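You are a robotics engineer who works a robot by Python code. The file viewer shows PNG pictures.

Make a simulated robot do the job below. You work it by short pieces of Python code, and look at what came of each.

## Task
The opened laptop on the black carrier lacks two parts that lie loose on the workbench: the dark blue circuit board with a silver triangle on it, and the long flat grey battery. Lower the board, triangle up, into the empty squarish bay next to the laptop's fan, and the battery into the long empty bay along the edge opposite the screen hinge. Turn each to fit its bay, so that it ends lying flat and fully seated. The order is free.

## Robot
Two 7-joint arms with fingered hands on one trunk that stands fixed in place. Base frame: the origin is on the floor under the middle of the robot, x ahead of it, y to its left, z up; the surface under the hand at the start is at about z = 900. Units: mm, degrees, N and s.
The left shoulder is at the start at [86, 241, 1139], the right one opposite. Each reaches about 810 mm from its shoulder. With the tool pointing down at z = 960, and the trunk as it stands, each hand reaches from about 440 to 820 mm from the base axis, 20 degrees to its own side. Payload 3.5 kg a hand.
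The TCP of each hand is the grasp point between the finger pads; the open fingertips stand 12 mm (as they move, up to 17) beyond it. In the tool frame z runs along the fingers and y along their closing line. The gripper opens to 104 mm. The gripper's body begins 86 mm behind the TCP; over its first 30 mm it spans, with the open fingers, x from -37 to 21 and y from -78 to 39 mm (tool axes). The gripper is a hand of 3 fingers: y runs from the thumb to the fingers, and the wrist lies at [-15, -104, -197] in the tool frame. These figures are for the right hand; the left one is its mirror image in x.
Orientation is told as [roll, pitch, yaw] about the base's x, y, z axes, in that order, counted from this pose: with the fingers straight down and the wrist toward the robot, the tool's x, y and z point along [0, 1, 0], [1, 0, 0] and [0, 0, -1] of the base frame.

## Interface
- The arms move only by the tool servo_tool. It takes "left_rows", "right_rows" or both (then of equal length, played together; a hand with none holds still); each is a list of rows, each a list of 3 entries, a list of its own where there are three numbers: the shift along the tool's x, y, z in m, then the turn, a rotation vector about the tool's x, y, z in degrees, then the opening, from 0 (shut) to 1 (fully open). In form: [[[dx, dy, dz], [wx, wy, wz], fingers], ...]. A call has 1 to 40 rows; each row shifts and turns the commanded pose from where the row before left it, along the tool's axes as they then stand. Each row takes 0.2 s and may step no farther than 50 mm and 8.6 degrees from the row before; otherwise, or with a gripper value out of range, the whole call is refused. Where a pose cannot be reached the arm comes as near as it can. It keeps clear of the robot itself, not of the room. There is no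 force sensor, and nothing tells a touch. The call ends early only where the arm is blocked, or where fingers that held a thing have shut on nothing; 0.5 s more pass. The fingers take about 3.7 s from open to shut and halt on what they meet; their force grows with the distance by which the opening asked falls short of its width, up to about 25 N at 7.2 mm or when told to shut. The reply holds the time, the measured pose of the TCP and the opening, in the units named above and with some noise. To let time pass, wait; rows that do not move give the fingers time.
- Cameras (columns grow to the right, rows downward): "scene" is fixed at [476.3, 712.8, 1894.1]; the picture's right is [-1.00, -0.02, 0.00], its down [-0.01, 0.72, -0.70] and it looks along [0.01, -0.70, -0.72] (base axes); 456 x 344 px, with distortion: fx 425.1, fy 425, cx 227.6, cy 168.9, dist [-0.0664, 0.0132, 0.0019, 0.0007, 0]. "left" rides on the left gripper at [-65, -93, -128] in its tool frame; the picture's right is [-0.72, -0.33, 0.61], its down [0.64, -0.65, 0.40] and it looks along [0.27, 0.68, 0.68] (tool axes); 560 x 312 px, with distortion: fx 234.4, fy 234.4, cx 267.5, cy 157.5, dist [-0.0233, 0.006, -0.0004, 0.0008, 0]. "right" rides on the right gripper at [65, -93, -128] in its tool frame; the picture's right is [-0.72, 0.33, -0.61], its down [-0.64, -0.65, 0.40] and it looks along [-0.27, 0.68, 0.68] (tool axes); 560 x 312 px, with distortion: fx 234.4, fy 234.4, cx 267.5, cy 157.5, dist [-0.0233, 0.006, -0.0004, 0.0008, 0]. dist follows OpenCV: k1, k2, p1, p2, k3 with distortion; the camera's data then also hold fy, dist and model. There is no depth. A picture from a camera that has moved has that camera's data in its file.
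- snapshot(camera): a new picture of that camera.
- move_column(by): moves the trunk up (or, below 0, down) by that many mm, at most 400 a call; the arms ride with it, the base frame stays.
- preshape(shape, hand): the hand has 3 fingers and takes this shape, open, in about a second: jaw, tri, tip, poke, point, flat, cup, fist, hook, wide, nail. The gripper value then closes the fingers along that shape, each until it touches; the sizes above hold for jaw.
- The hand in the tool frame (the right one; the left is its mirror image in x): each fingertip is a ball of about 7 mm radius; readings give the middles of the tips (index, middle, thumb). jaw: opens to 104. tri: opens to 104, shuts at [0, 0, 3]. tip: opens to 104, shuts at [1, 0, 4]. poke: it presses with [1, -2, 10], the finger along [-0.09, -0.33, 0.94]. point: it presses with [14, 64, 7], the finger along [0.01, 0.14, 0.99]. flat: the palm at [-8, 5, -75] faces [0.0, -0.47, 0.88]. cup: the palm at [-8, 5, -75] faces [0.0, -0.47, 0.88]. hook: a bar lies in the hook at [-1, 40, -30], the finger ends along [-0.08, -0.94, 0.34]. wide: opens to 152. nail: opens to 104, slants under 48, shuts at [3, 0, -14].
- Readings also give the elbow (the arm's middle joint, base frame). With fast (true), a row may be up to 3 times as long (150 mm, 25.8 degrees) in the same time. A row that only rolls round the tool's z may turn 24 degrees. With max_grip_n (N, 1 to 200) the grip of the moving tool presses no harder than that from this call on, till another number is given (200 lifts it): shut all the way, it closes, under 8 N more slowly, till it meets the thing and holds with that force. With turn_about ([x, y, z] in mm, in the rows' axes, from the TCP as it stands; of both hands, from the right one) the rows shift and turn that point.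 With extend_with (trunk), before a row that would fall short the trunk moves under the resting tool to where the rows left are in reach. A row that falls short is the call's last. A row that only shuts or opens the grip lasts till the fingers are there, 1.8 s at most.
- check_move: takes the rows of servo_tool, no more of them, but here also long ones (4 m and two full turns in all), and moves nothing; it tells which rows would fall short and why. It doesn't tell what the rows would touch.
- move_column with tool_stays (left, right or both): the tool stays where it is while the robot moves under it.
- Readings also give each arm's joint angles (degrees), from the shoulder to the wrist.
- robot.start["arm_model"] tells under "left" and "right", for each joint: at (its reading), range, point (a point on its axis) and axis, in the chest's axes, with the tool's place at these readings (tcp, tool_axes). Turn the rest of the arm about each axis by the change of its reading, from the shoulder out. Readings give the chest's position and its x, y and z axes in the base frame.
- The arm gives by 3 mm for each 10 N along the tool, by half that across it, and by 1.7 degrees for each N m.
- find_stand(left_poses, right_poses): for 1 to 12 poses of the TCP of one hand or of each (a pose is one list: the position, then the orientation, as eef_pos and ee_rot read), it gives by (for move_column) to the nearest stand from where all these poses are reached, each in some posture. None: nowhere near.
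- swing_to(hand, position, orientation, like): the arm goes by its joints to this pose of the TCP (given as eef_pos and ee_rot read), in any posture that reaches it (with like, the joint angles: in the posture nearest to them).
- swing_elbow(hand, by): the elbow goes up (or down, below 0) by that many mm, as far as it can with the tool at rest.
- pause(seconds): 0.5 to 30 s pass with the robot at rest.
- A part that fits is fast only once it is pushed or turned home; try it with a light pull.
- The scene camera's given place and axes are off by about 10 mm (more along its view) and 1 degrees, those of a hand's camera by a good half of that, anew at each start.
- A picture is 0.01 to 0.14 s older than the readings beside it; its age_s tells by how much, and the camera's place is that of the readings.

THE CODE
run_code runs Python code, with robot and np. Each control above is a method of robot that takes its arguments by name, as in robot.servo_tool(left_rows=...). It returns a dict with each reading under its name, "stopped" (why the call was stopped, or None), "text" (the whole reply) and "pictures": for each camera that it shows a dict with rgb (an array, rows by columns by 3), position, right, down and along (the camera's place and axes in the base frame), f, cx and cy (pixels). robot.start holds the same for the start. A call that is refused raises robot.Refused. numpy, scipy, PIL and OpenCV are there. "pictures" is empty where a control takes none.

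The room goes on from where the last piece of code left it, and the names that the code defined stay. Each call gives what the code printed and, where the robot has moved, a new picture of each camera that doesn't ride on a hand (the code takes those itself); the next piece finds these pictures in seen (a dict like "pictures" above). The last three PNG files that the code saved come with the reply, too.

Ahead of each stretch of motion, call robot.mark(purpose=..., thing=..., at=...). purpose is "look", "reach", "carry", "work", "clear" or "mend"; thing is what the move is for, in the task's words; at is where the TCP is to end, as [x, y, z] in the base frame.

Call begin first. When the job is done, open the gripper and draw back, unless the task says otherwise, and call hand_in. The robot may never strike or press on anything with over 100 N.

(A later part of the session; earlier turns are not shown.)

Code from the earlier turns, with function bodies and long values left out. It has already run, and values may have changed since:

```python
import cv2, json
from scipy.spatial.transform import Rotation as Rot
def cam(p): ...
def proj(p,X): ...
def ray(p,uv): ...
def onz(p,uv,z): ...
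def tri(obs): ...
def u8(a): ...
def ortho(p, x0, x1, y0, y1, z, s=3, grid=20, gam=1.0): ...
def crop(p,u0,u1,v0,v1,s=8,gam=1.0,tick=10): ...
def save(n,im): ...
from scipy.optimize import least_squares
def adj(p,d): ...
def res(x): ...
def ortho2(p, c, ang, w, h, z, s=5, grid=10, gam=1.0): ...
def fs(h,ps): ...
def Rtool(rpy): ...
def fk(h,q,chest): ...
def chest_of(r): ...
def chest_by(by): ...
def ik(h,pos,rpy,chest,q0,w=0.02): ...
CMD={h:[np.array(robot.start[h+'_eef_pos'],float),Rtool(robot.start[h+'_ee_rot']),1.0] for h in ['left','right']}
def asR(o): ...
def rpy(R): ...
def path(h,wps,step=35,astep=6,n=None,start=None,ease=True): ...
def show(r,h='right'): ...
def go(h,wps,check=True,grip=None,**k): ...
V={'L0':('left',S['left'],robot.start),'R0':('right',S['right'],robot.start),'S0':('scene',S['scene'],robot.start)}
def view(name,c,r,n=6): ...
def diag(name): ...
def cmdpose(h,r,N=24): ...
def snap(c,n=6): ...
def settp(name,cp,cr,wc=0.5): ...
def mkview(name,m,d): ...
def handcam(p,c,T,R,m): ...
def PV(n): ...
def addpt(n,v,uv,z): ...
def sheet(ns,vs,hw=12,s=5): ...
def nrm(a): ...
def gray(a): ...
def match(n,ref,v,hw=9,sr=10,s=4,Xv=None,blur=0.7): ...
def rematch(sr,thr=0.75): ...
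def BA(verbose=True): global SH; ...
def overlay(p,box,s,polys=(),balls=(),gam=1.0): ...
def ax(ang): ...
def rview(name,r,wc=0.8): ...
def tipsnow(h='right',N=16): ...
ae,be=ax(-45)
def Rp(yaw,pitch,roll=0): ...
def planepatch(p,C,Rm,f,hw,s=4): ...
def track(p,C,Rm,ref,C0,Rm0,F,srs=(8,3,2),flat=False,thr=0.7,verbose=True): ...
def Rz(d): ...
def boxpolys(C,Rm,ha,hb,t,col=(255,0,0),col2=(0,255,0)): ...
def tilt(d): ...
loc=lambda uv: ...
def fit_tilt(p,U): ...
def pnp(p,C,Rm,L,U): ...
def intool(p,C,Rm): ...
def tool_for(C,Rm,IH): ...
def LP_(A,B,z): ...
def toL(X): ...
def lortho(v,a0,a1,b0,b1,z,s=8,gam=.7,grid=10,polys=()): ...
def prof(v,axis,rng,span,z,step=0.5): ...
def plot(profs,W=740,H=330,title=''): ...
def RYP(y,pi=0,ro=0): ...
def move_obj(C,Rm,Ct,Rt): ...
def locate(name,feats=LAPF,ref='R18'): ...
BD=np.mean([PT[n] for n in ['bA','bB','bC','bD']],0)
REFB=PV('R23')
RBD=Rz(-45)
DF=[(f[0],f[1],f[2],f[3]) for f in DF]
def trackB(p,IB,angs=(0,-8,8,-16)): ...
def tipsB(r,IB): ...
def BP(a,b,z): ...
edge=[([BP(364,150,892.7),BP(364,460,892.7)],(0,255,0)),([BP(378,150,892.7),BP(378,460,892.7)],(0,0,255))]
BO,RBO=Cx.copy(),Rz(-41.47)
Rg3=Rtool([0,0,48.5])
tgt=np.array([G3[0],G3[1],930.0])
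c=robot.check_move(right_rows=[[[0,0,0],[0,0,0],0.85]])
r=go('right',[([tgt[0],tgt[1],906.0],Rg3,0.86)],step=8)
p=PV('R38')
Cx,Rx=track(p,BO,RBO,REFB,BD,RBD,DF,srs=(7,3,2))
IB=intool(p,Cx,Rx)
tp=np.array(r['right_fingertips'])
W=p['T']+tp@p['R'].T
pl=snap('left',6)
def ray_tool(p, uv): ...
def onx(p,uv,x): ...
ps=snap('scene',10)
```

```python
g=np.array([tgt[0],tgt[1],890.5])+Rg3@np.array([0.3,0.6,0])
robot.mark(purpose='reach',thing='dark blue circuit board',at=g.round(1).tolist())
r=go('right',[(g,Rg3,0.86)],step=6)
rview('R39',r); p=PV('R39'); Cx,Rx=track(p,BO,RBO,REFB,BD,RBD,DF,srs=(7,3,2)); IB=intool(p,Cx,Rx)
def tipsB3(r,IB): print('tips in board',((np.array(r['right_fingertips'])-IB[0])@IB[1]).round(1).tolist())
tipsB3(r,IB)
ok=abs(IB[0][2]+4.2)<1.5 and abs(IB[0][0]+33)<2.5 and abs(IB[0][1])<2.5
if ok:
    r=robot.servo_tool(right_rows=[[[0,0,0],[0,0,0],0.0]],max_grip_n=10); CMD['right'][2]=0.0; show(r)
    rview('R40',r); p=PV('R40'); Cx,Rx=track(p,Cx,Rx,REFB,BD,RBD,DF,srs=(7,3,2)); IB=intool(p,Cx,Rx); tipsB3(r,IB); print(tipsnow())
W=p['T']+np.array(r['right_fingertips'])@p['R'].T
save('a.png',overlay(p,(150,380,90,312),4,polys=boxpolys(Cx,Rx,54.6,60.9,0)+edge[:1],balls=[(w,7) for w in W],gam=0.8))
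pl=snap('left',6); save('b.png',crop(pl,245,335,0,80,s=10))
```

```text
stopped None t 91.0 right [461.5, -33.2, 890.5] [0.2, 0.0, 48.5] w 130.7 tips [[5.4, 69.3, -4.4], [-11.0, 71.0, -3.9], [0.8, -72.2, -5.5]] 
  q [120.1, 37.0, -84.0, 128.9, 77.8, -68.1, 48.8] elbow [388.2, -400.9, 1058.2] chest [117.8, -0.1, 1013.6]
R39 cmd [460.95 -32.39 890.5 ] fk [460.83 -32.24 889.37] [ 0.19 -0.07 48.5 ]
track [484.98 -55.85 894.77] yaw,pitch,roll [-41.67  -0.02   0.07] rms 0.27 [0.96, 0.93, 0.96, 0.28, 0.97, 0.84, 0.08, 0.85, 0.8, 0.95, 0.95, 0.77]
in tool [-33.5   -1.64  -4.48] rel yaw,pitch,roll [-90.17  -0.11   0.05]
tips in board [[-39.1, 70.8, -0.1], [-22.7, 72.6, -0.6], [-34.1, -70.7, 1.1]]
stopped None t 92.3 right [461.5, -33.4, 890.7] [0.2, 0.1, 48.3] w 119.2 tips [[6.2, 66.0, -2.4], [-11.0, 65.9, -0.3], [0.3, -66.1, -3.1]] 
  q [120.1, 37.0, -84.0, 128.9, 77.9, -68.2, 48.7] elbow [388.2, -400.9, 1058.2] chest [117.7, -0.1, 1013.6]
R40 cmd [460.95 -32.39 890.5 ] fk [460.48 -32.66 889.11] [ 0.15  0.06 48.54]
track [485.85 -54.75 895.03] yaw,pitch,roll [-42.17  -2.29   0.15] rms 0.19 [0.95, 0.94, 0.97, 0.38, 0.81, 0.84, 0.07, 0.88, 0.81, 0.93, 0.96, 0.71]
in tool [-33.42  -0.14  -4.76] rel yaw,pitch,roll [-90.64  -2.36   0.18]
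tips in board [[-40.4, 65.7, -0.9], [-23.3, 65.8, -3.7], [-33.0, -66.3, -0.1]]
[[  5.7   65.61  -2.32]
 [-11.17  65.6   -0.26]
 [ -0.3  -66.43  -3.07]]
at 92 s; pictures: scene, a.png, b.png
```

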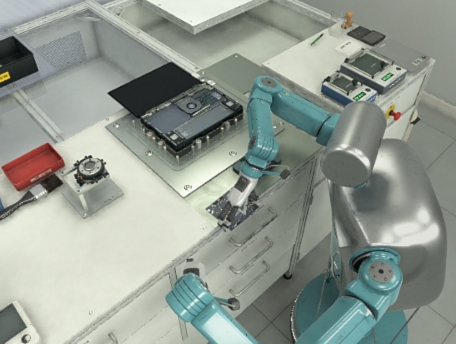

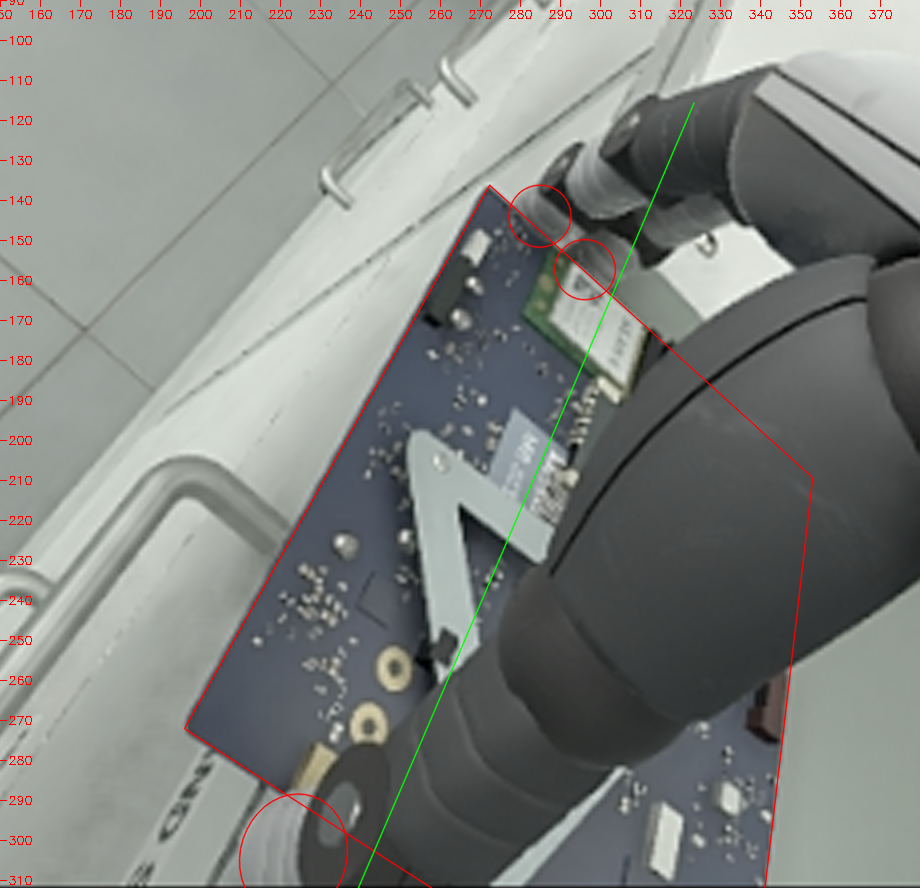

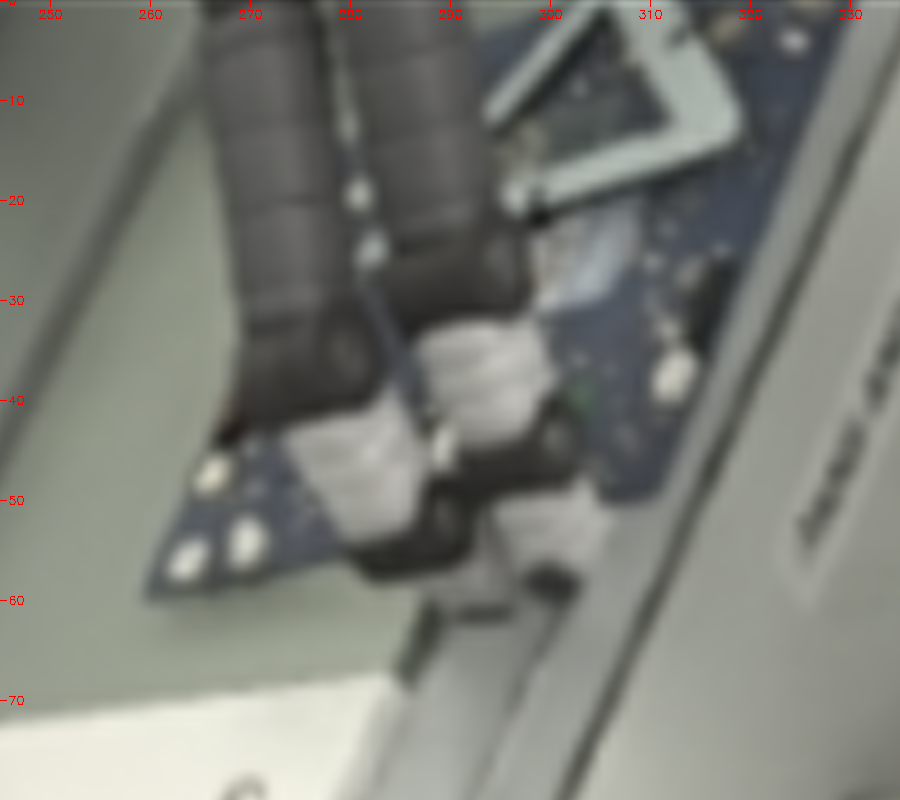

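```python
hov=LP_(0,82,1000)
robot.mark(purpose='carry',thing='dark blue circuit board',at=np.round(LP_(0,82,966),1).tolist())
r=go('right',[(CMD['right'][0]+[0,0,4],Rg3,0.0)],n=3)
def chk(name,r,IB,loc=False):
    rview(name,r)
    if loc: locate(name)
    p=PV(name); C,Rm=trackB(p,IB,angs=(0,4,-4,10)); IB=intool(p,C,Rm); tipsB3(r,IB); return p,C,Rm,IB
p,Cx,Rx,IB=chk('R41',r,IB); print(tipsnow())
W=p['T']+np.array(r['right_fingertips'])@p['R'].T
save('a.png',overlay(p,(150,380,90,312),4,polys=boxpolys(Cx,Rx,54.6,60.9,0)+edge[:1],balls=[(w,7) for w in W],gam=0.8))
pl=snap('left',6); save('b.png',crop(pl,245,335,0,80,s=10))
```

```text
stopped None t 93.4 right [461.7, -32.9, 895.1] [0.2, 0.0, 48.5] w 118.3 tips [[6.2, 65.1, -0.8], [-11.2, 66.3, 1.2], [0.4, -65.9, -1.4]] 
  q [120.6, 37.0, -83.5, 128.8, 78.6, -68.5, 48.6] elbow [389.4, -396.8, 1063.8] chest [117.8, -0.1, 1013.6]
R41 cmd [460.95 -32.39 894.5 ] fk [460.27 -32.66 893.99] [ 0.09 -0.08 48.52]
score 0.71 [486.15 -54.55 896.84] L [-363.02  156.48  896.84] ypr [-42.1    0.59   0.15] corner z [896.43 896.11 897.24 897.56]
in tool [-33.55   0.19  -2.41] rel yaw,pitch,roll [-90.61   0.53   0.13]
tips in board [[-40.4, 64.5, -2.1], [-23.0, 65.9, -4.0], [-33.2, -66.4, -1.2]]
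[[  5.7   65.61  -1.32]
 [-11.17  65.6    0.74]
 [ -0.3  -66.43  -2.07]]
at 93 s; pictures: scene, a.png, b.png
```

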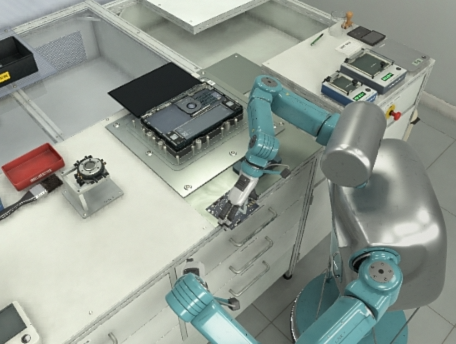

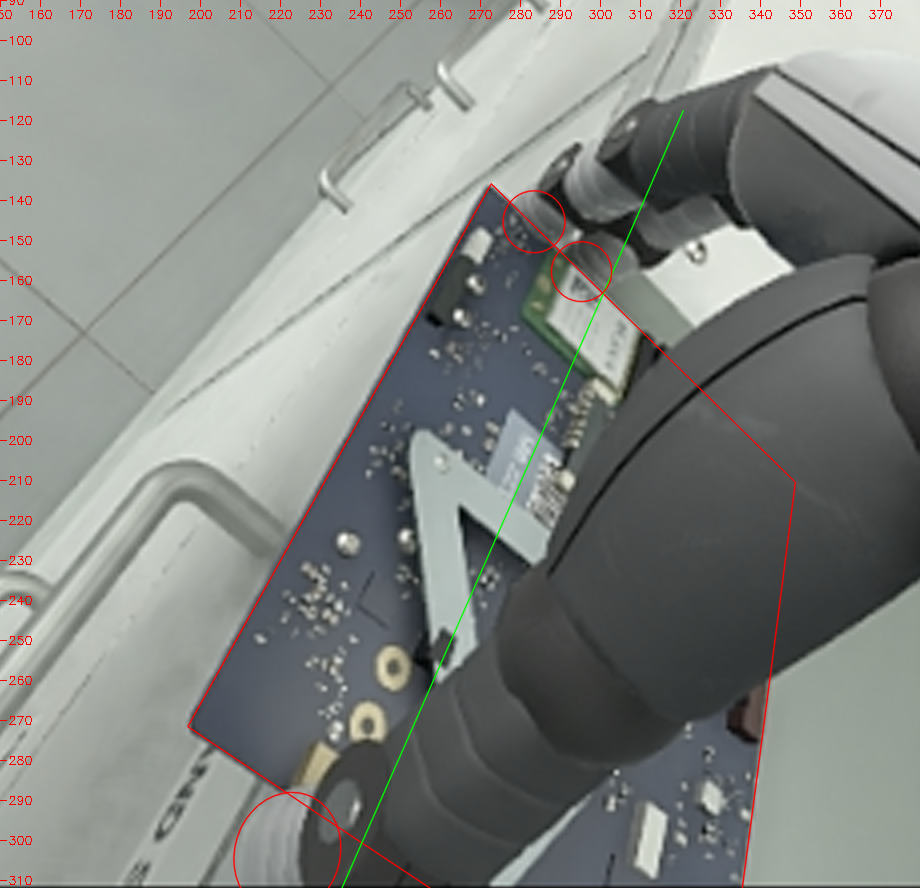

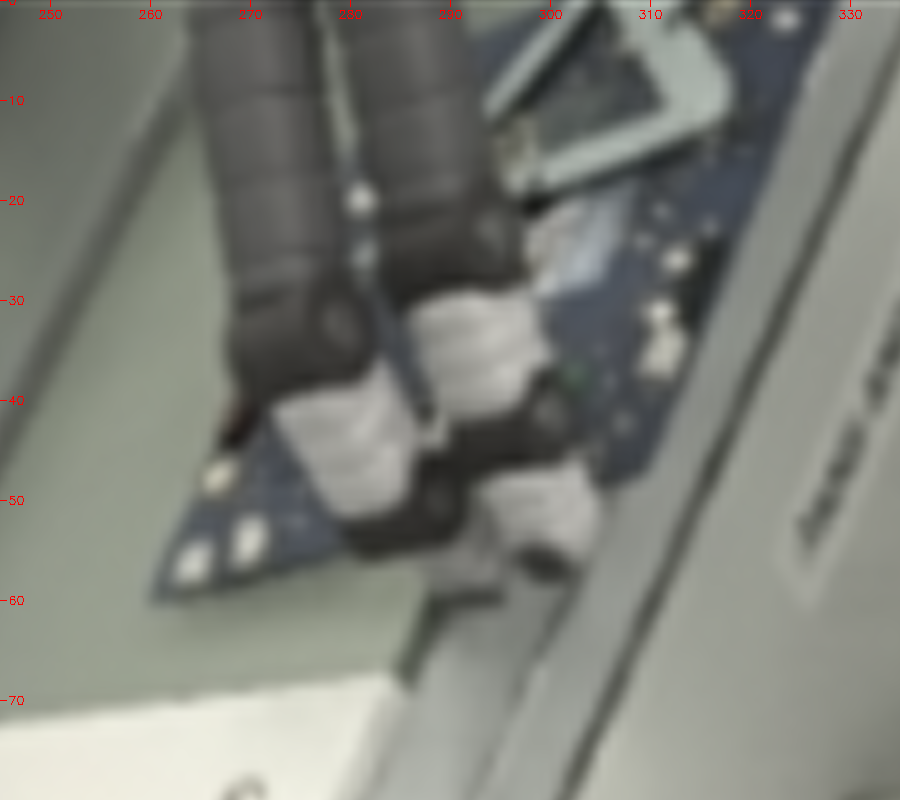

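```python
p0=CMD['right'][0].copy(); A3=np.array([ae[0],ae[1],0])
r=go('right',[(p0+[0,0,9],Rg3,0.0),(p0+35*A3+[0,0,17],Rg3,0.0)],step=9)
p,Cx,Rx,IB=chk('R42',r,IB); print(tipsnow())
W=p['T']+np.array(r['right_fingertips'])@p['R'].T
save('a.png',overlay(p,(150,380,90,312),4,polys=boxpolys(Cx,Rx,54.6,60.9,0)+edge[:1],balls=[(w,7) for w in W],gam=0.8))
```

```text
stopped None t 95.2 right [486.0, -58.7, 910.7] [0.2, 0.0, 48.5] w 118.3 tips [[6.2, 65.1, -0.8], [-11.2, 66.3, 1.2], [0.4, -65.9, -1.4]] 
  q [121.7, 41.3, -82.5, 124.4, 84.2, -67.7, 39.4] elbow [372.6, -421.2, 1064.6] chest [118.5, 0.9, 1013.2]
R42 cmd [485.7  -57.14 911.5 ] fk [485.91 -57.01 910.47] [ 0.2  -0.06 48.53]
score 0.6 [511.56 -79.07 912.89] L [-327.73  157.12  912.89] ypr [-41.79   0.94   0.37] corner z [912.38 911.61 913.4  914.17]
in tool [-33.81   0.74  -1.63] rel yaw,pitch,roll [-90.3    0.85   0.35]
tips in board [[-40.3, 64.1, -1.8], [-22.9, 65.4, -3.6], [-33.9, -66.8, -0.3]]
[[  5.67  65.39  -1.26]
 [-11.25  65.5    0.74]
 [ -0.25 -66.56  -2.07]]
at 95 s; pictures: scene, a.png
```

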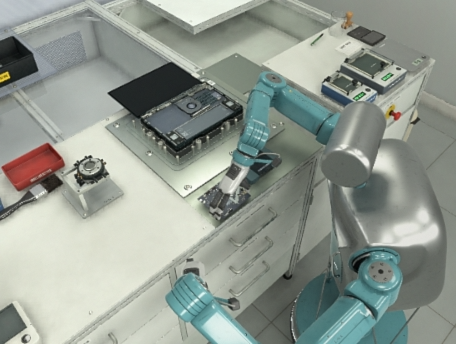

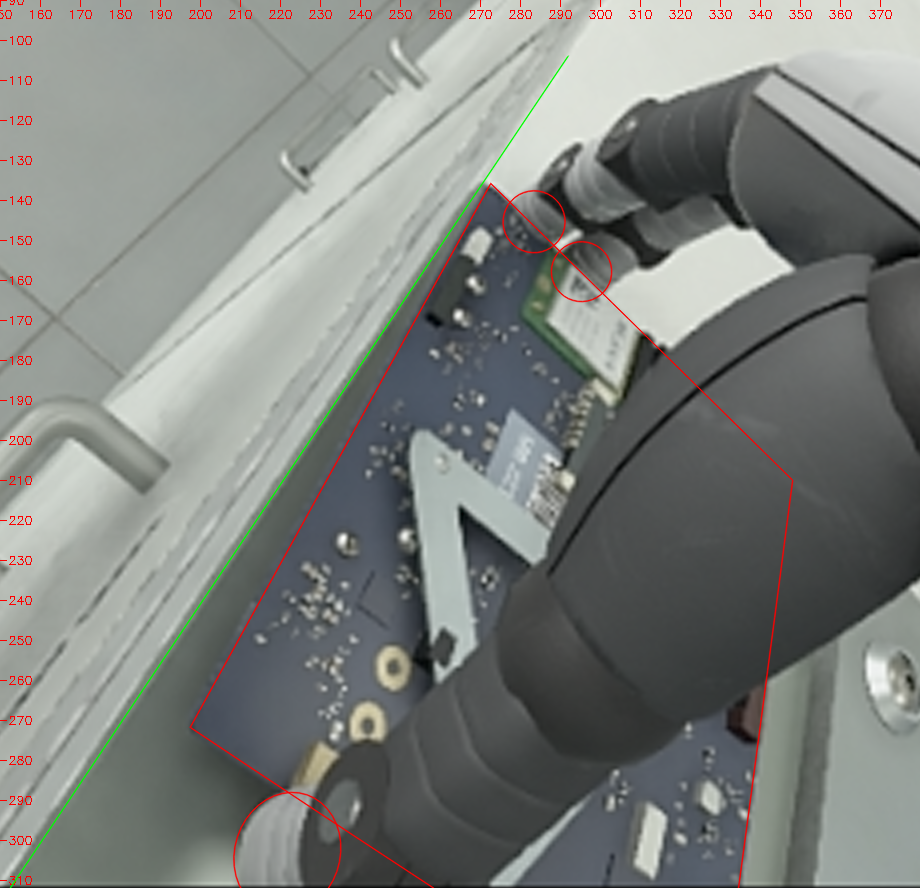

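```python
def flow(a,b,uvs,h=7,sr=4):
    A=cv2.resize(np.float32(PV(a)['rgb']).mean(2),None,fx=4,fy=4,interpolation=cv2.INTER_CUBIC); B=cv2.resize(np.float32(PV(b)['rgb']).mean(2),None,fx=4,fy=4,interpolation=cv2.INTER_CUBIC); out=[]
    for u,v in uvs:
        t=A[4*(v-h):4*(v+h),4*(u-h):4*(u+h)]; im=B[4*(v-h-sr):4*(v+h+sr),4*(u-h-sr):4*(u+h+sr)]; m=cv2.matchTemplate(im,t,cv2.TM_CCOEFF_NORMED); i,j=np.unravel_index(m.argmax(),m.shape)
        try: di=.5*(m[i-1,j]-m[i+1,j])/(m[i-1,j]-2*m[i,j]+m[i+1,j]); dj=.5*(m[i,j-1]-m[i,j+1])/(m[i,j-1]-2*m[i,j]+m[i,j+1])
        except: di=dj=0
        out.append([(j+dj)/4-sr,(i+di)/4-sr,m[i,j]])
    return np.array(out)
UVS=[(270,157),(291,172),(238,224),(249,257),(218,243),(315,298),(287,207),(325,286)]
print(flow('R41','R42',UVS))
print(DF)
a=ortho2(REFB,BD,np.degrees(np.arctan2(RBD[1,0],RBD[0,0])),135,125,BD[2],5); b=ortho2(PV('R41'),np.array([486.15,-54.55,896.84]),-42.1,135,125,896.84,5); save('a.png',np.hstack([a,b]))
```

```text
[[-0.03 -0.    0.98]
 [-0.09  0.08  1.  ]
 [-0.27  0.17  0.83]
 [-0.   -0.01  1.  ]
 [-3.89 -3.88  0.45]
 [-0.12 -0.01  0.99]
 [-0.01  0.02  1.  ]
 [-0.22  0.09  0.98]]
[(-20, 48, 12, 2.8), (-23, 8, 6, 0), (-39.5, -7, 6, 4.75), (-6, -54, 6, 4.75), (-26, -33, 5, 4.5), (-30.5, -43, 8, 2.9), (44, -47, 8, 2.8), (-47, -37, 6, 0.4), (-43, 15, 5, 0.4), (-51, 57, 6, 0), (-51, -57, 6, 0), (-46, 53, 5, 0.3)]
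at 95 s; pictures: a.png
```

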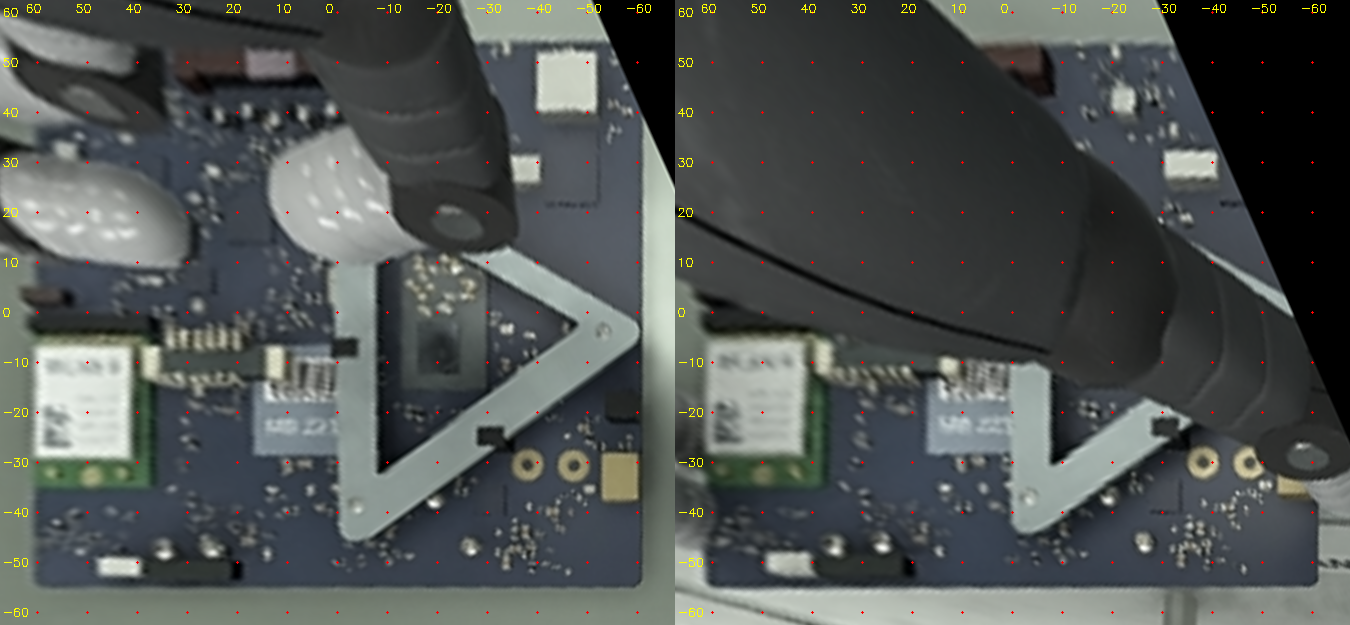

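```python
DF2=[(-20,48,12,2.8),(-23,8,6,0),(-39.5,-7,6,4.75),(-30.5,-38,5,2.9),(-43,15,5,.4),(-46,53,5,.3),(-48,35,5.5,1.5),(42,-22,5,1.5),(29,-33,5,1.5),(48,-6,4.5,3),(-46,-27,4,1)]
REF2=PV('R39'); DFv=[f for i,f in enumerate(DF) if i not in (3,6)]
C39,R39=track(REF2,np.array([485.0,-55.5,894.8]),Rz(-41.67),REFB,BD,RBD,DFv,srs=(3,2,2))
def trk(p,IB,srs=(6,3,2)):
    C,Rm=track(p,p['T']+p['R']@IB[0],p['R']@IB[1],REF2,C39,R39,DF2,srs=srs); print('L',toL(C),'corners',toL(boxpolys(C,Rm,54.6,60.9,0)[0][0][:4]).round(1).tolist()); return C,Rm,intool(p,C,Rm)
for nm in ('R40','R41','R42'): Cx,Rx,IB2=trk(PV(nm),IB)
IB=IB2
print([ (j['range']) for j in robot.start['arm_model']['right']['joints']] if 'joints' in robot.start['arm_model']['right'] else robot.start['arm_model']['right'])
def board_at(pitch,zfar,afar=87.6,b=82.0,yaw=-45,roll=0):
    Rm=RYP(yaw,pitch,roll); return LP_(afar,b,zfar)-54.6*Rm[:,0],Rm
p0=CMD['right'][0].copy()
for pit in (6,8,10,12):
    Th,Rh=tool_for(*board_at(pit,970),IB); Tp,Rp=tool_for(*board_at(pit,969-77*np.sin(np.radians(pit))),IB)
    wps=[(BP(490,292,982),Rg3,0.0),(Th-60*A3+[0,0,8],Rh,0.0),(Th,Rh,0.0),(Tp,Rp,0.0)]
    rows,end=path('right',wps,step=22); print(pit,len(rows),toL(Th),toL(Tp),rpy(Rh),robot.check_move(right_rows=rows)['text'])
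```

```text
track [484.98 -55.85 894.77] yaw,pitch,roll [-41.67  -0.03   0.07] rms 0.27 [0.96, 0.93, 0.96, 0.97, 0.84, 0.85, 0.8, 0.95, 0.95, 0.77]
track [485.73 -54.87 895.14] yaw,pitch,roll [-42.13  -2.1    0.09] rms 0.12 [0.95, 0.95, 0.99, 0.99, 0.88, 0.73, 0.97, 0.97, 0.99, 0.93, 0.97]
L [-363.1   155.96  895.14] corners [[-311.7, 219.5, 897.2], [-305.6, 97.9, 897.0], [-414.5, 92.4, 893.0], [-420.6, 214.1, 893.2]]
in tool [-33.4   -0.31  -4.86] rel yaw,pitch,roll [-90.61  -2.17   0.13]
track [486.11 -54.6  896.81] yaw,pitch,roll [-42.1    0.84   0.03] rms 0.09 [0.94, 0.96, 0.99, 0.99, 0.9, 0.61, 0.98, 0.97, 0.99, 0.93, 0.96]
L [-363.02  156.42  896.81] corners [[-311.6, 220.0, 896.0], [-305.4, 98.4, 896.0], [-414.5, 92.8, 897.6], [-420.6, 214.5, 897.6]]
in tool [-33.55   0.13  -2.38] rel yaw,pitch,roll [-90.61   0.78   0.01]
track [510.82 -79.35 913.64] yaw,pitch,roll [-42.08   0.97   0.07] rms 0.11 [0.82, 0.96, 0.99, 1.0, 0.89, 0.73, 0.97, 0.97, 0.99, 0.92, 0.91]
L [-328.04  156.39  913.64] corners [[-276.6, 220.0, 912.8], [-270.4, 98.4, 912.6], [-379.5, 92.8, 914.5], [-385.7, 214.4, 914.6]]
in tool [-33.45   0.04  -2.38] rel yaw,pitch,roll [-90.59   0.88   0.05]
{'at': [20.19, 114.22, 20.62, 117.8, 105.44, -72.62, 35.42], 'range': [[-66.0, 170.0], [-23.0, 147.0], [-147.0, 147.0], [2.0, 144.0], [-164.0, 164.0], [-115.0, 115.0], [-172.0, 172.0]], 'point': [[20.0, -173.5, 0.0], [20.0, -240.5, 0.0], [7.2, -323.0, 34.8], [-0.6, -511.4, 134.0], [72.4, -483.4, 185.4], [213.5, -378.7, 256.0], [254.1, -378.7, 218.9]], 'axis': [[0.0, -1.0, 0.0], [-0.9385, 0.0, -0.3451], [-0.1416, -0.912, 0.385], [-0.6251, 0.3839, 0.6796], [0.745, 0.5531, 0.3729], [0.3907, -0.8149, 0.428], [0.7385, -0.0001, -0.6743]], 'slides': [False, False, False, False, False, False, False], 'tcp': [352.4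, -363.6, 81.3], 'tool_axes': [[0.0, 1.0, -0.0001], [0.9829, 0.0, 0.184], [0.184, -0.0001, -0.9829]]}
6 23 [ -0.22  81.62 976.32] [ -0.22  81.62 967.27] [ 5.12 -0.   45.59] every row is in reach
right fingertips at the last pose, as now bent (base frame): [[732.0, -314.0, 968.0], [743.0, -325.0, 965.0], [643.0, -412.0, 969.0]]
8 24 [  0.05  81.62 979.38] [  0.05  81.62 967.66] [ 7.12 -0.02 45.59] every row is in reach
right fingertips at the last pose, as now bent (base frame): [[732.0, -313.0, 969.0], [744.0, -325.0, 965.0], [644.0, -412.0, 969.0]]
10 24 [  0.43  81.62 982.43] [  0.43  81.62 968.06] [ 9.12 -0.04 45.59] right hand would fall short: row 22 (row 22: the arm is stretched; short by 4.0 mm and 0.0 degrees; another posture of the arm reaches the last pose; with extend_with the robot looks for a place from which the rows are in reach)
right fingertips at the last pose, as now bent (base frame): [[732.0, -314.0, 970.0], [744.0, -326.0, 965.0], [644.0, -413.0, 970.0]]
12 24 [  0.92  81.62 985.46] [  0.92  81.62 968.46] [11.12 -0.06 45.59] right hand would fall short: row 21, 22 (row 21: the arm is stretched; short by 4.0 mm and 0.0 degrees; the last pose is in reach with the trunk moved by -50.0 mm; with extend_with the robot looks for a place from which the rows are in reach)
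right fingertips at the last pose, as now bent (base frame): [[732.0, -315.0, 970.0], [744.0, -326.0, 965.0], [644.0, -413.0, 970.0]]
at 95 s; pictures: scene
```

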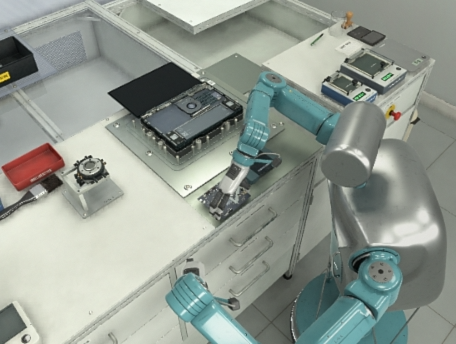

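```python
for pit in (11,12,13):
    Th,Rh=tool_for(*board_at(pit,968),IB); Tp,Rp=tool_for(*board_at(pit,953),IB)
    s=robot.find_stand(right_poses=[list(Th)+list(rpy(Rh)),list(Tp)+list(rpy(Rp)),list(Th+8*A3)+list(rpy(Rh))]); print(pit,s['text'])
save('a.png',lortho('R18',-40,110,0,165,957,s=6))
print([k for k in V])
```

```text
11 by: None
12 by: None
13 by: None
['L0', 'R0', 'S0', 'L1', 'R1', 'R2', 'L2', 'S2', 'R3', 'L3', 'S3', 'R3b', 'R4', 'L4', 'S4', 'R4b', 'R5', 'L5', 'R6', 'R7', 'L7', 'R8', 'L8', 'R9', 'R10', 'L10', 'S10', 'R11', 'R12', 'R13', 'R14', 'L14', 'R15', 'L15', 'R16', 'R17', 'R18', 'S18', 'R19', 'R20', 'S20', 'R21', 'R22', 'R23', 'S23', 'L23', 'R24', 'L24', 'S24', 'R25', 'L25', 'R26', 'L26', 'R27', 'L27', 'R28', 'R29', 'R30', 'R31', 'R32', 'R33', 'R34', 'R35', 'R36', 'R37', 'R38', 'R39', 'R40', 'R41', 'R42']
at 95 s; pictures: scene, a.png
```

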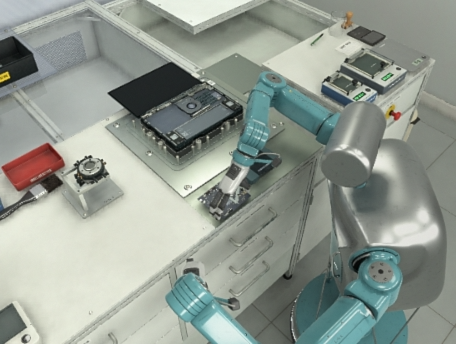

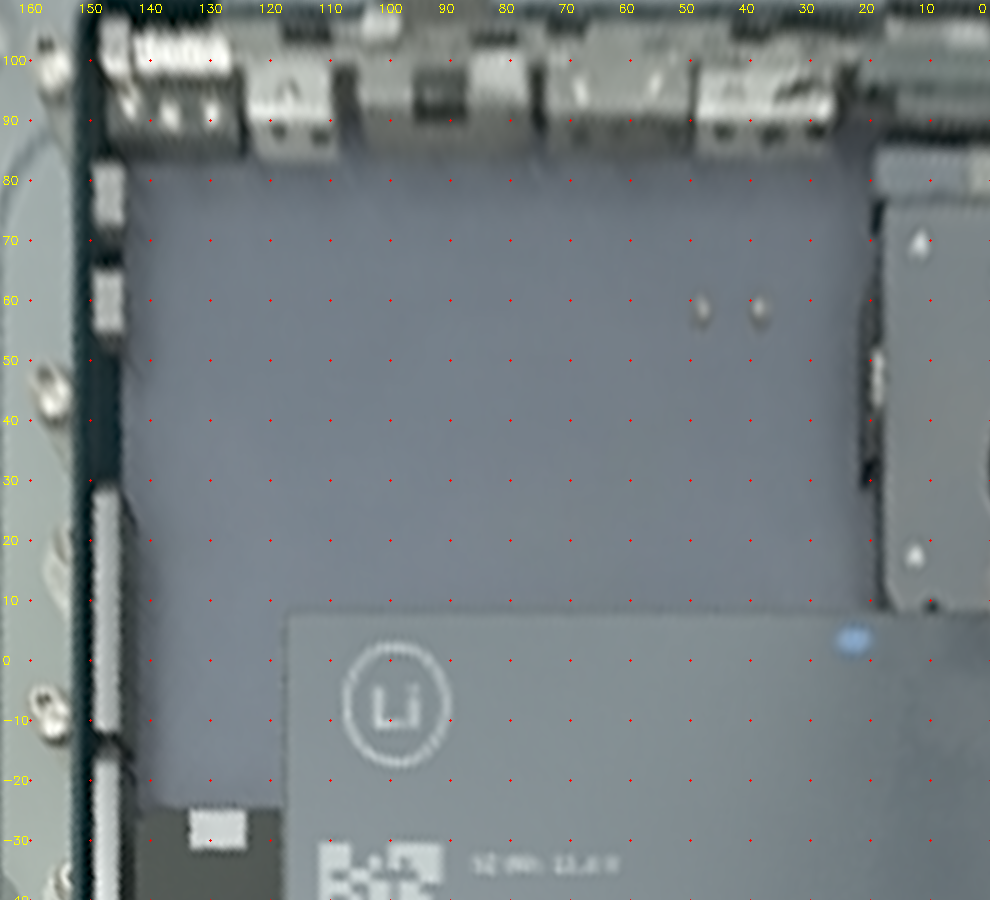

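```python
Th,Rh=tool_for(*board_at(7.5,968,afar=87.0),IB); Th=Th-np.array([1.0,0.3,0.2])
wps=[(BP(480,293,978),Rg3,0.0),(Th-150*A3+[0,0,14]+15*np.array([be[0],be[1],0]),Rot.from_matrix([Rg3,Rh]).mean().as_matrix(),0.0),(Th-45*A3+[0,0,9],Rh,0.0),(Th,Rh,0.0)]
robot.mark(purpose='carry',thing='dark blue circuit board',at=np.round(LP_(0,82,968),1).tolist())
r=go('right',wps,step=20)
rview('R43',r); locate('R43'); p=PV('R43'); Cx,Rx,IB=trk(p,IB); tipsB3(r,IB); print(flow('R42','R43',UVS))
def bay(z,col=(0,255,0)): return [([LP_(a,b,z) for a,b in ((-23.5,19.7),(89,19.7),(89,144.2),(-23.5,144.2),(-23.5,19.7))],col)]
save('a.png',overlay(p,(120,380,70,312),4,polys=boxpolys(Cx,Rx,54.6,60.9,0)+bay(955),gam=0.8))
ps=snap('scene',8); save('b.png',crop(ps,120,260,60,180,s=7))
```

```text
stopped None t 100.7 right [688.5, -362.6, 976.4] [6.4, -0.1, 45.6] w 118.2 tips [[6.6, 64.5, -0.8], [-9.4, 64.8, 1.0], [0.7, -66.8, -3.2]] 
  q [122.9, 36.9, -73.5, 30.3, 106.4, -91.7, -44.7] elbow [386.4, -402.1, 1075.2] chest [118.6, 0.8, 1012.9]
R43 cmd [ 688.47 -364.04  976.42] fk [ 687.74 -362.19  976.34] [ 6.46 -0.1  45.64]
locate R43 [-0.24  0.63  0.31  0.02  0.01 -0.03] ['disc', 'bar', 'rl1', 'rl2', 'lc1', 'lc2'] 0.16
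track [ 711.32 -386.73  973.49] yaw,pitch,roll [-45.15   9.85   0.12] rms 0.11 [0.9, 0.91, 0.98, 0.99, 0.88, 0.68, 0.97, 0.95, 0.99, 0.77, 0.96]
L [ 31.08  80.82 973.49] corners [[85.0, 141.6, 964.3], [84.7, 19.8, 964.0], [-22.9, 20.1, 982.7], [-22.5, 141.9, 983.0]]
in tool [-33.28  -0.67  -0.59] rel yaw,pitch,roll [-90.72   3.29   0.15]
tips in board [[-40.6, 64.7, -2.3], [-24.6, 65.2, -3.2], [-33.2, -66.6, 0.9]]
[[ 0.14  0.28  0.97]
 [-0.76  0.95  0.98]
 [-0.3   0.74  0.85]
 [-1.03  1.05  0.99]
 [-0.28  0.95  0.55]
 [-3.71  1.06  0.98]
 [-1.22  1.12  0.91]
 [-3.88  1.16  0.95]]
at 101 s; pictures: scene, a.png, b.png
```

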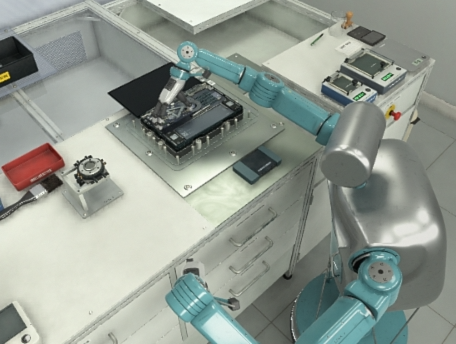

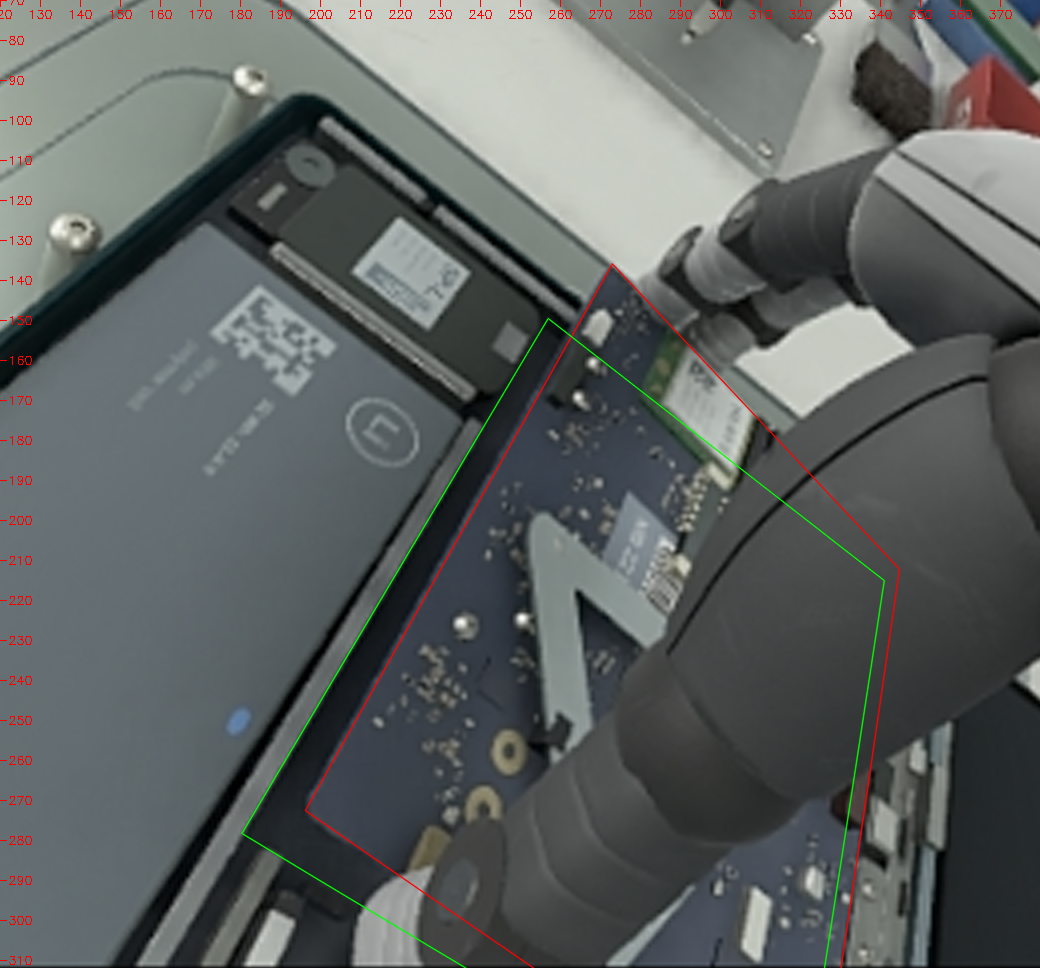

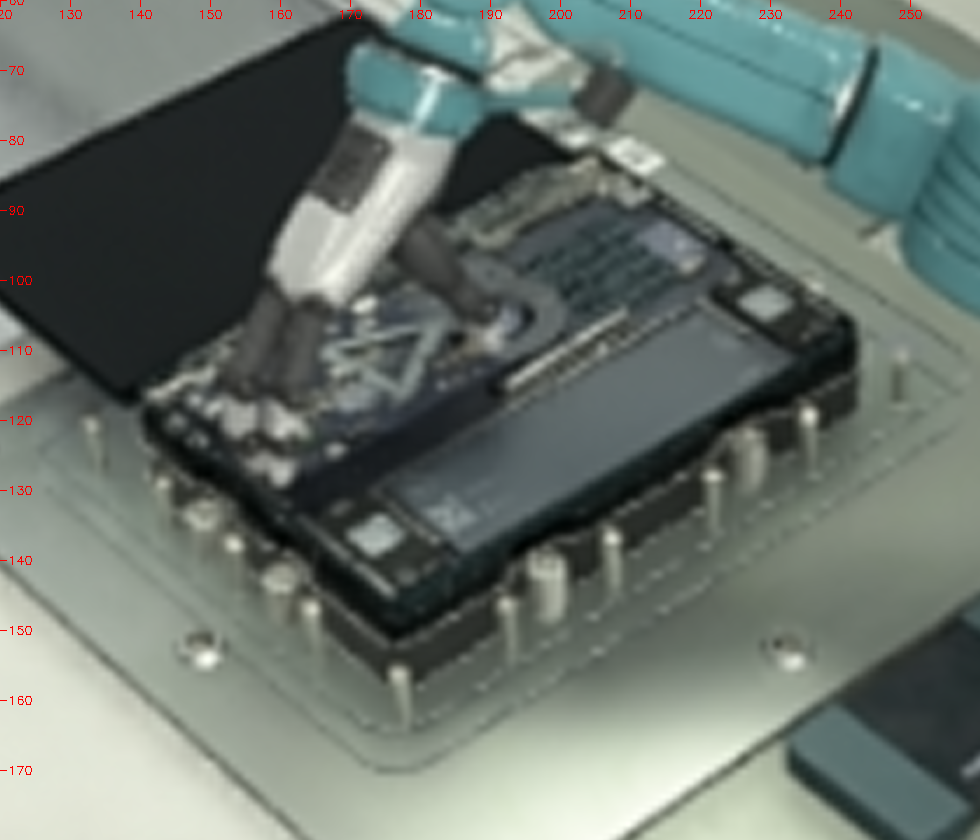

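```python
for nm in ('R18','R19','R20','R21','R22','R23','R43'): print(nm,toL(PV(nm)['position']))
save('a.png',np.hstack([lortho('R43',60,110,10,100,957,s=8,polys=bay(957)),lortho('R18',60,110,10,100,957,s=8,polys=bay(957))]))
save('b.png',np.vstack([lortho('R43',-45,15,-10,160,955,s=7,polys=bay(955)),lortho('R22',-45,15,-10,160,955,s=7,polys=bay(955))]))
save('c.png',lortho('R21',-40,110,0,165,955,s=6,polys=bay(955)))
```

```text
R18 [-152.28   62.14 1135.34]
R19 [-146.02   61.83 1111.48]
R20 [-144.06   62.13 1110.27]
R21 [-151.1    71.96 1100.01]
R22 [-166.13   85.15 1131.53]
R23 [-386.31   52.93 1037.98]
R43 [ -52.21  -12.07 1114.19]
at 101 s; pictures: a.png, b.png, c.png
```

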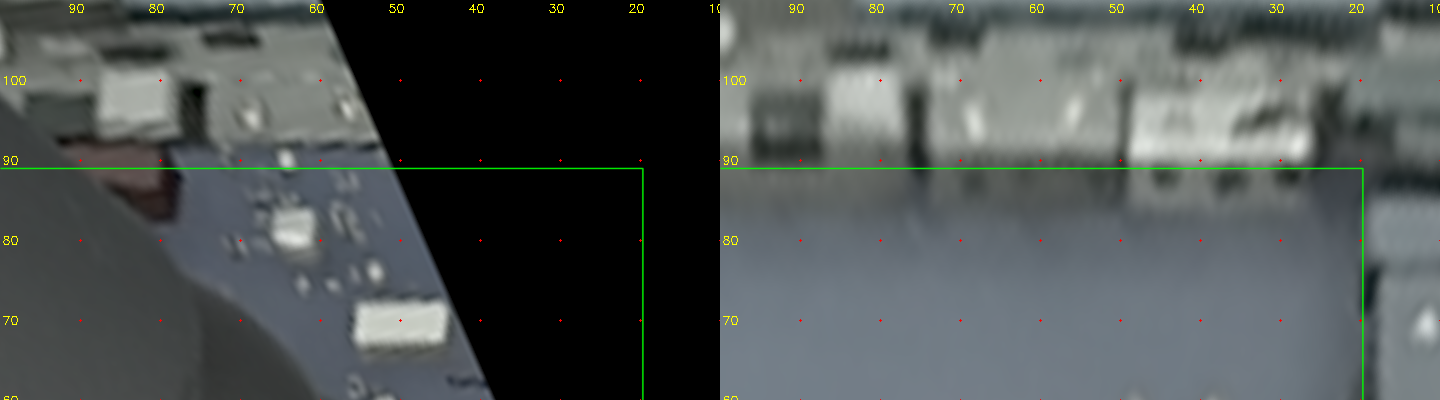

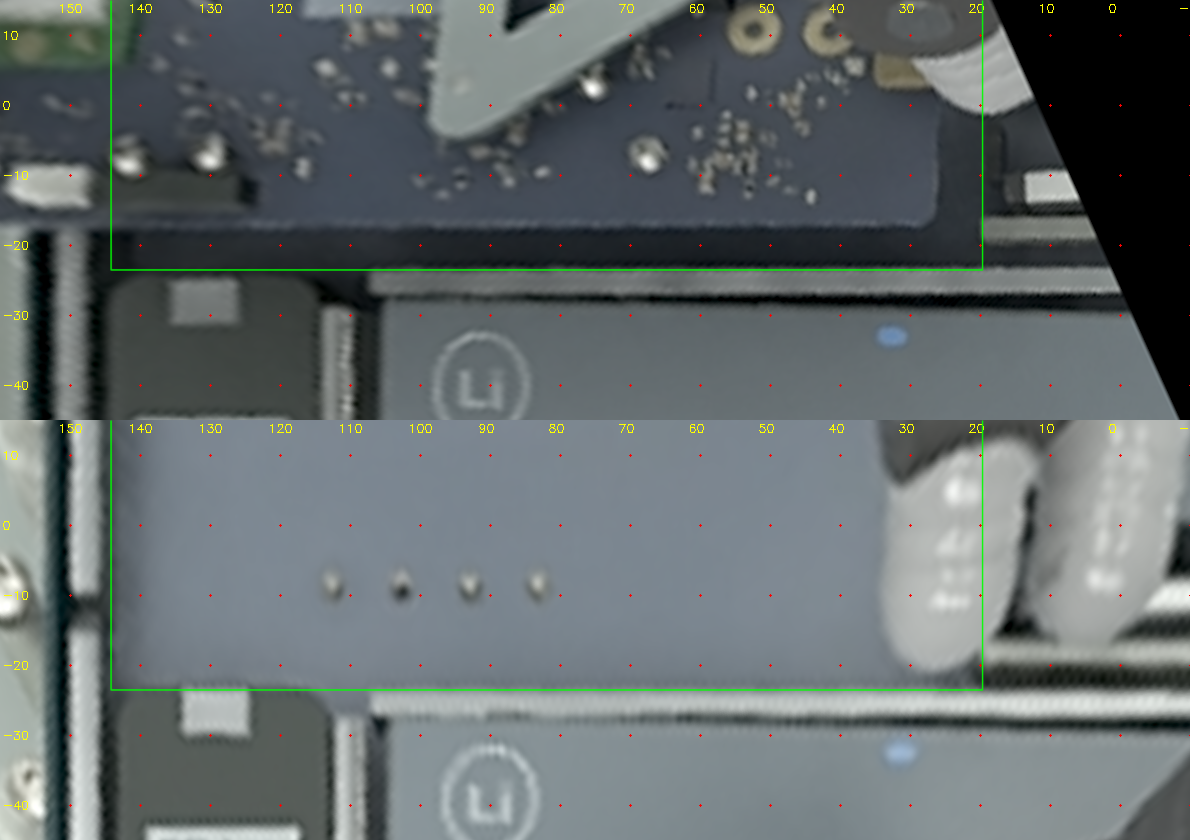

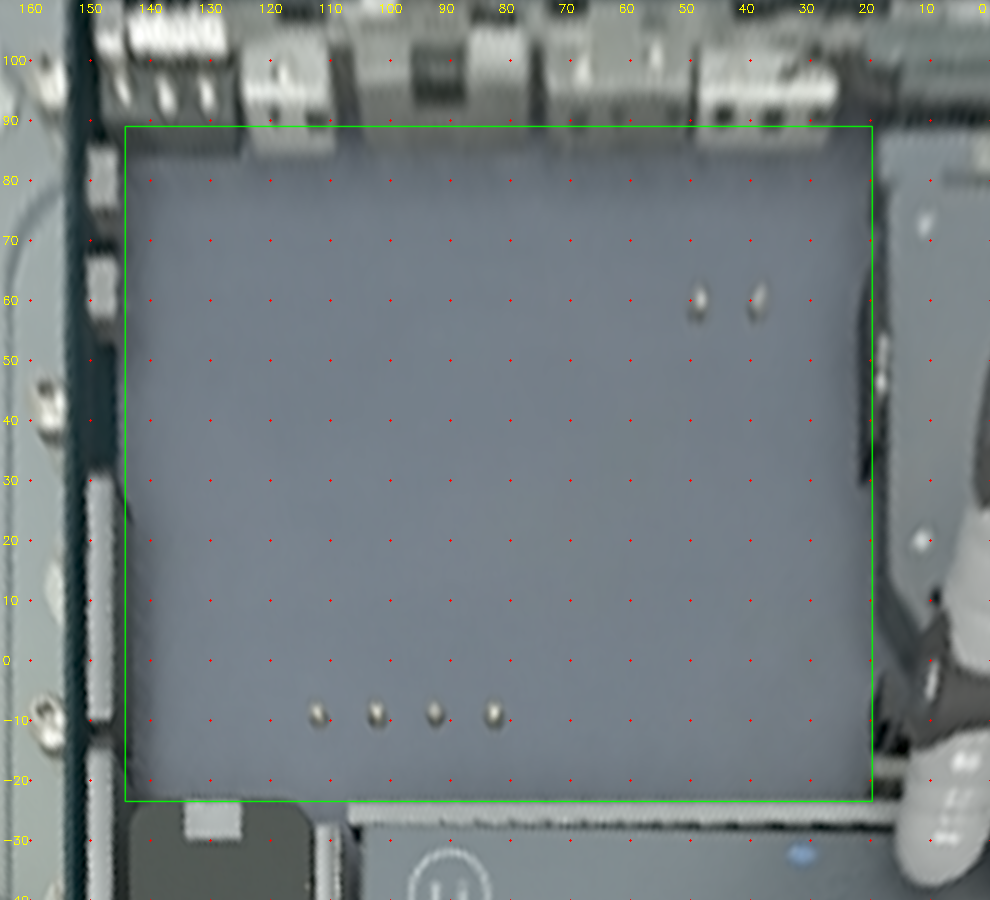

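```python
B3=np.array([be[0],be[1],0])
def farmid(C,Rm): return toL(C+54.6*Rm[:,0])
print(farmid(Cx,Rx))
p0=CMD['right'][0].copy(); Rh2=Rz(0.15)@CMD['right'][1]
d=3.0*A3+1.4*B3
r=go('right',[(p0+0.8*d+[0,0,-2],Rh2,0.0),(p0+d+[0,0,-4.2],Rh2,0.0)],n=3)
rview('R44',r); locate('R44'); p=PV('R44'); Cx,Rx,IB=trk(p,IB); tipsB3(r,IB); print('far',farmid(Cx,Rx))
W=p['T']+np.array(r['right_fingertips'])@p['R'].T; print('tips L',toL(W))
save('a.png',overlay(p,(120,380,70,312),4,polys=boxpolys(Cx,Rx,54.6,60.9,0)+bay(955),gam=0.8))
```

```text
[ 84.87  80.68 964.15]
stopped None t 101.7 right [690.8, -365.2, 973.1] [6.3, 0.0, 45.6] w 118.2 tips [[7.0, 65.0, -1.3], [-10.8, 65.4, -0.8], [0.7, -66.8, -3.2]] 
  q [122.8, 35.5, -73.5, 27.1, 106.1, -91.7, -46.6] elbow [391.9, -391.7, 1076.3] chest [118.6, 0.9, 1012.9]
R44 cmd [ 691.58 -365.17  972.22] fk [ 691.51 -364.1   971.97] [ 6.39 -0.11 45.54]
locate R44 [ 0.12 -0.39  0.36  0.02  0.02 -0.04] ['disc', 'bar', 'sq', 'rl1', 'rl2', 'lc1', 'lc2'] 0.17
track [ 715.19 -389.1   970.63] yaw,pitch,roll [-44.83   7.64   0.21] rms 0.16 [0.89, 0.92, 0.98, 0.99, 0.87, 0.69, 0.97, 0.95, 0.98, 0.9, 0.97]
L [ 35.49  81.88 970.63] corners [[89.5, 142.9, 963.6], [89.8, 21.1, 963.1], [-18.5, 20.8, 977.7], [-18.8, 142.6, 978.1]]
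in tool [-33.4   -0.46  -1.84] rel yaw,pitch,roll [-90.46   1.11   0.22]
tips in board [[-40.9, 65.1, -1.6], [-23.1, 65.7, -1.7], [-33.6, -66.6, 1.0]]
far [ 89.61  82.04 963.37]
tips L [[ -5.42 146.89 974.74]
 [ 12.2  147.49 972.21]
 [  2.49  15.17 975.8 ]]
at 102 s; pictures: scene, a.png
```

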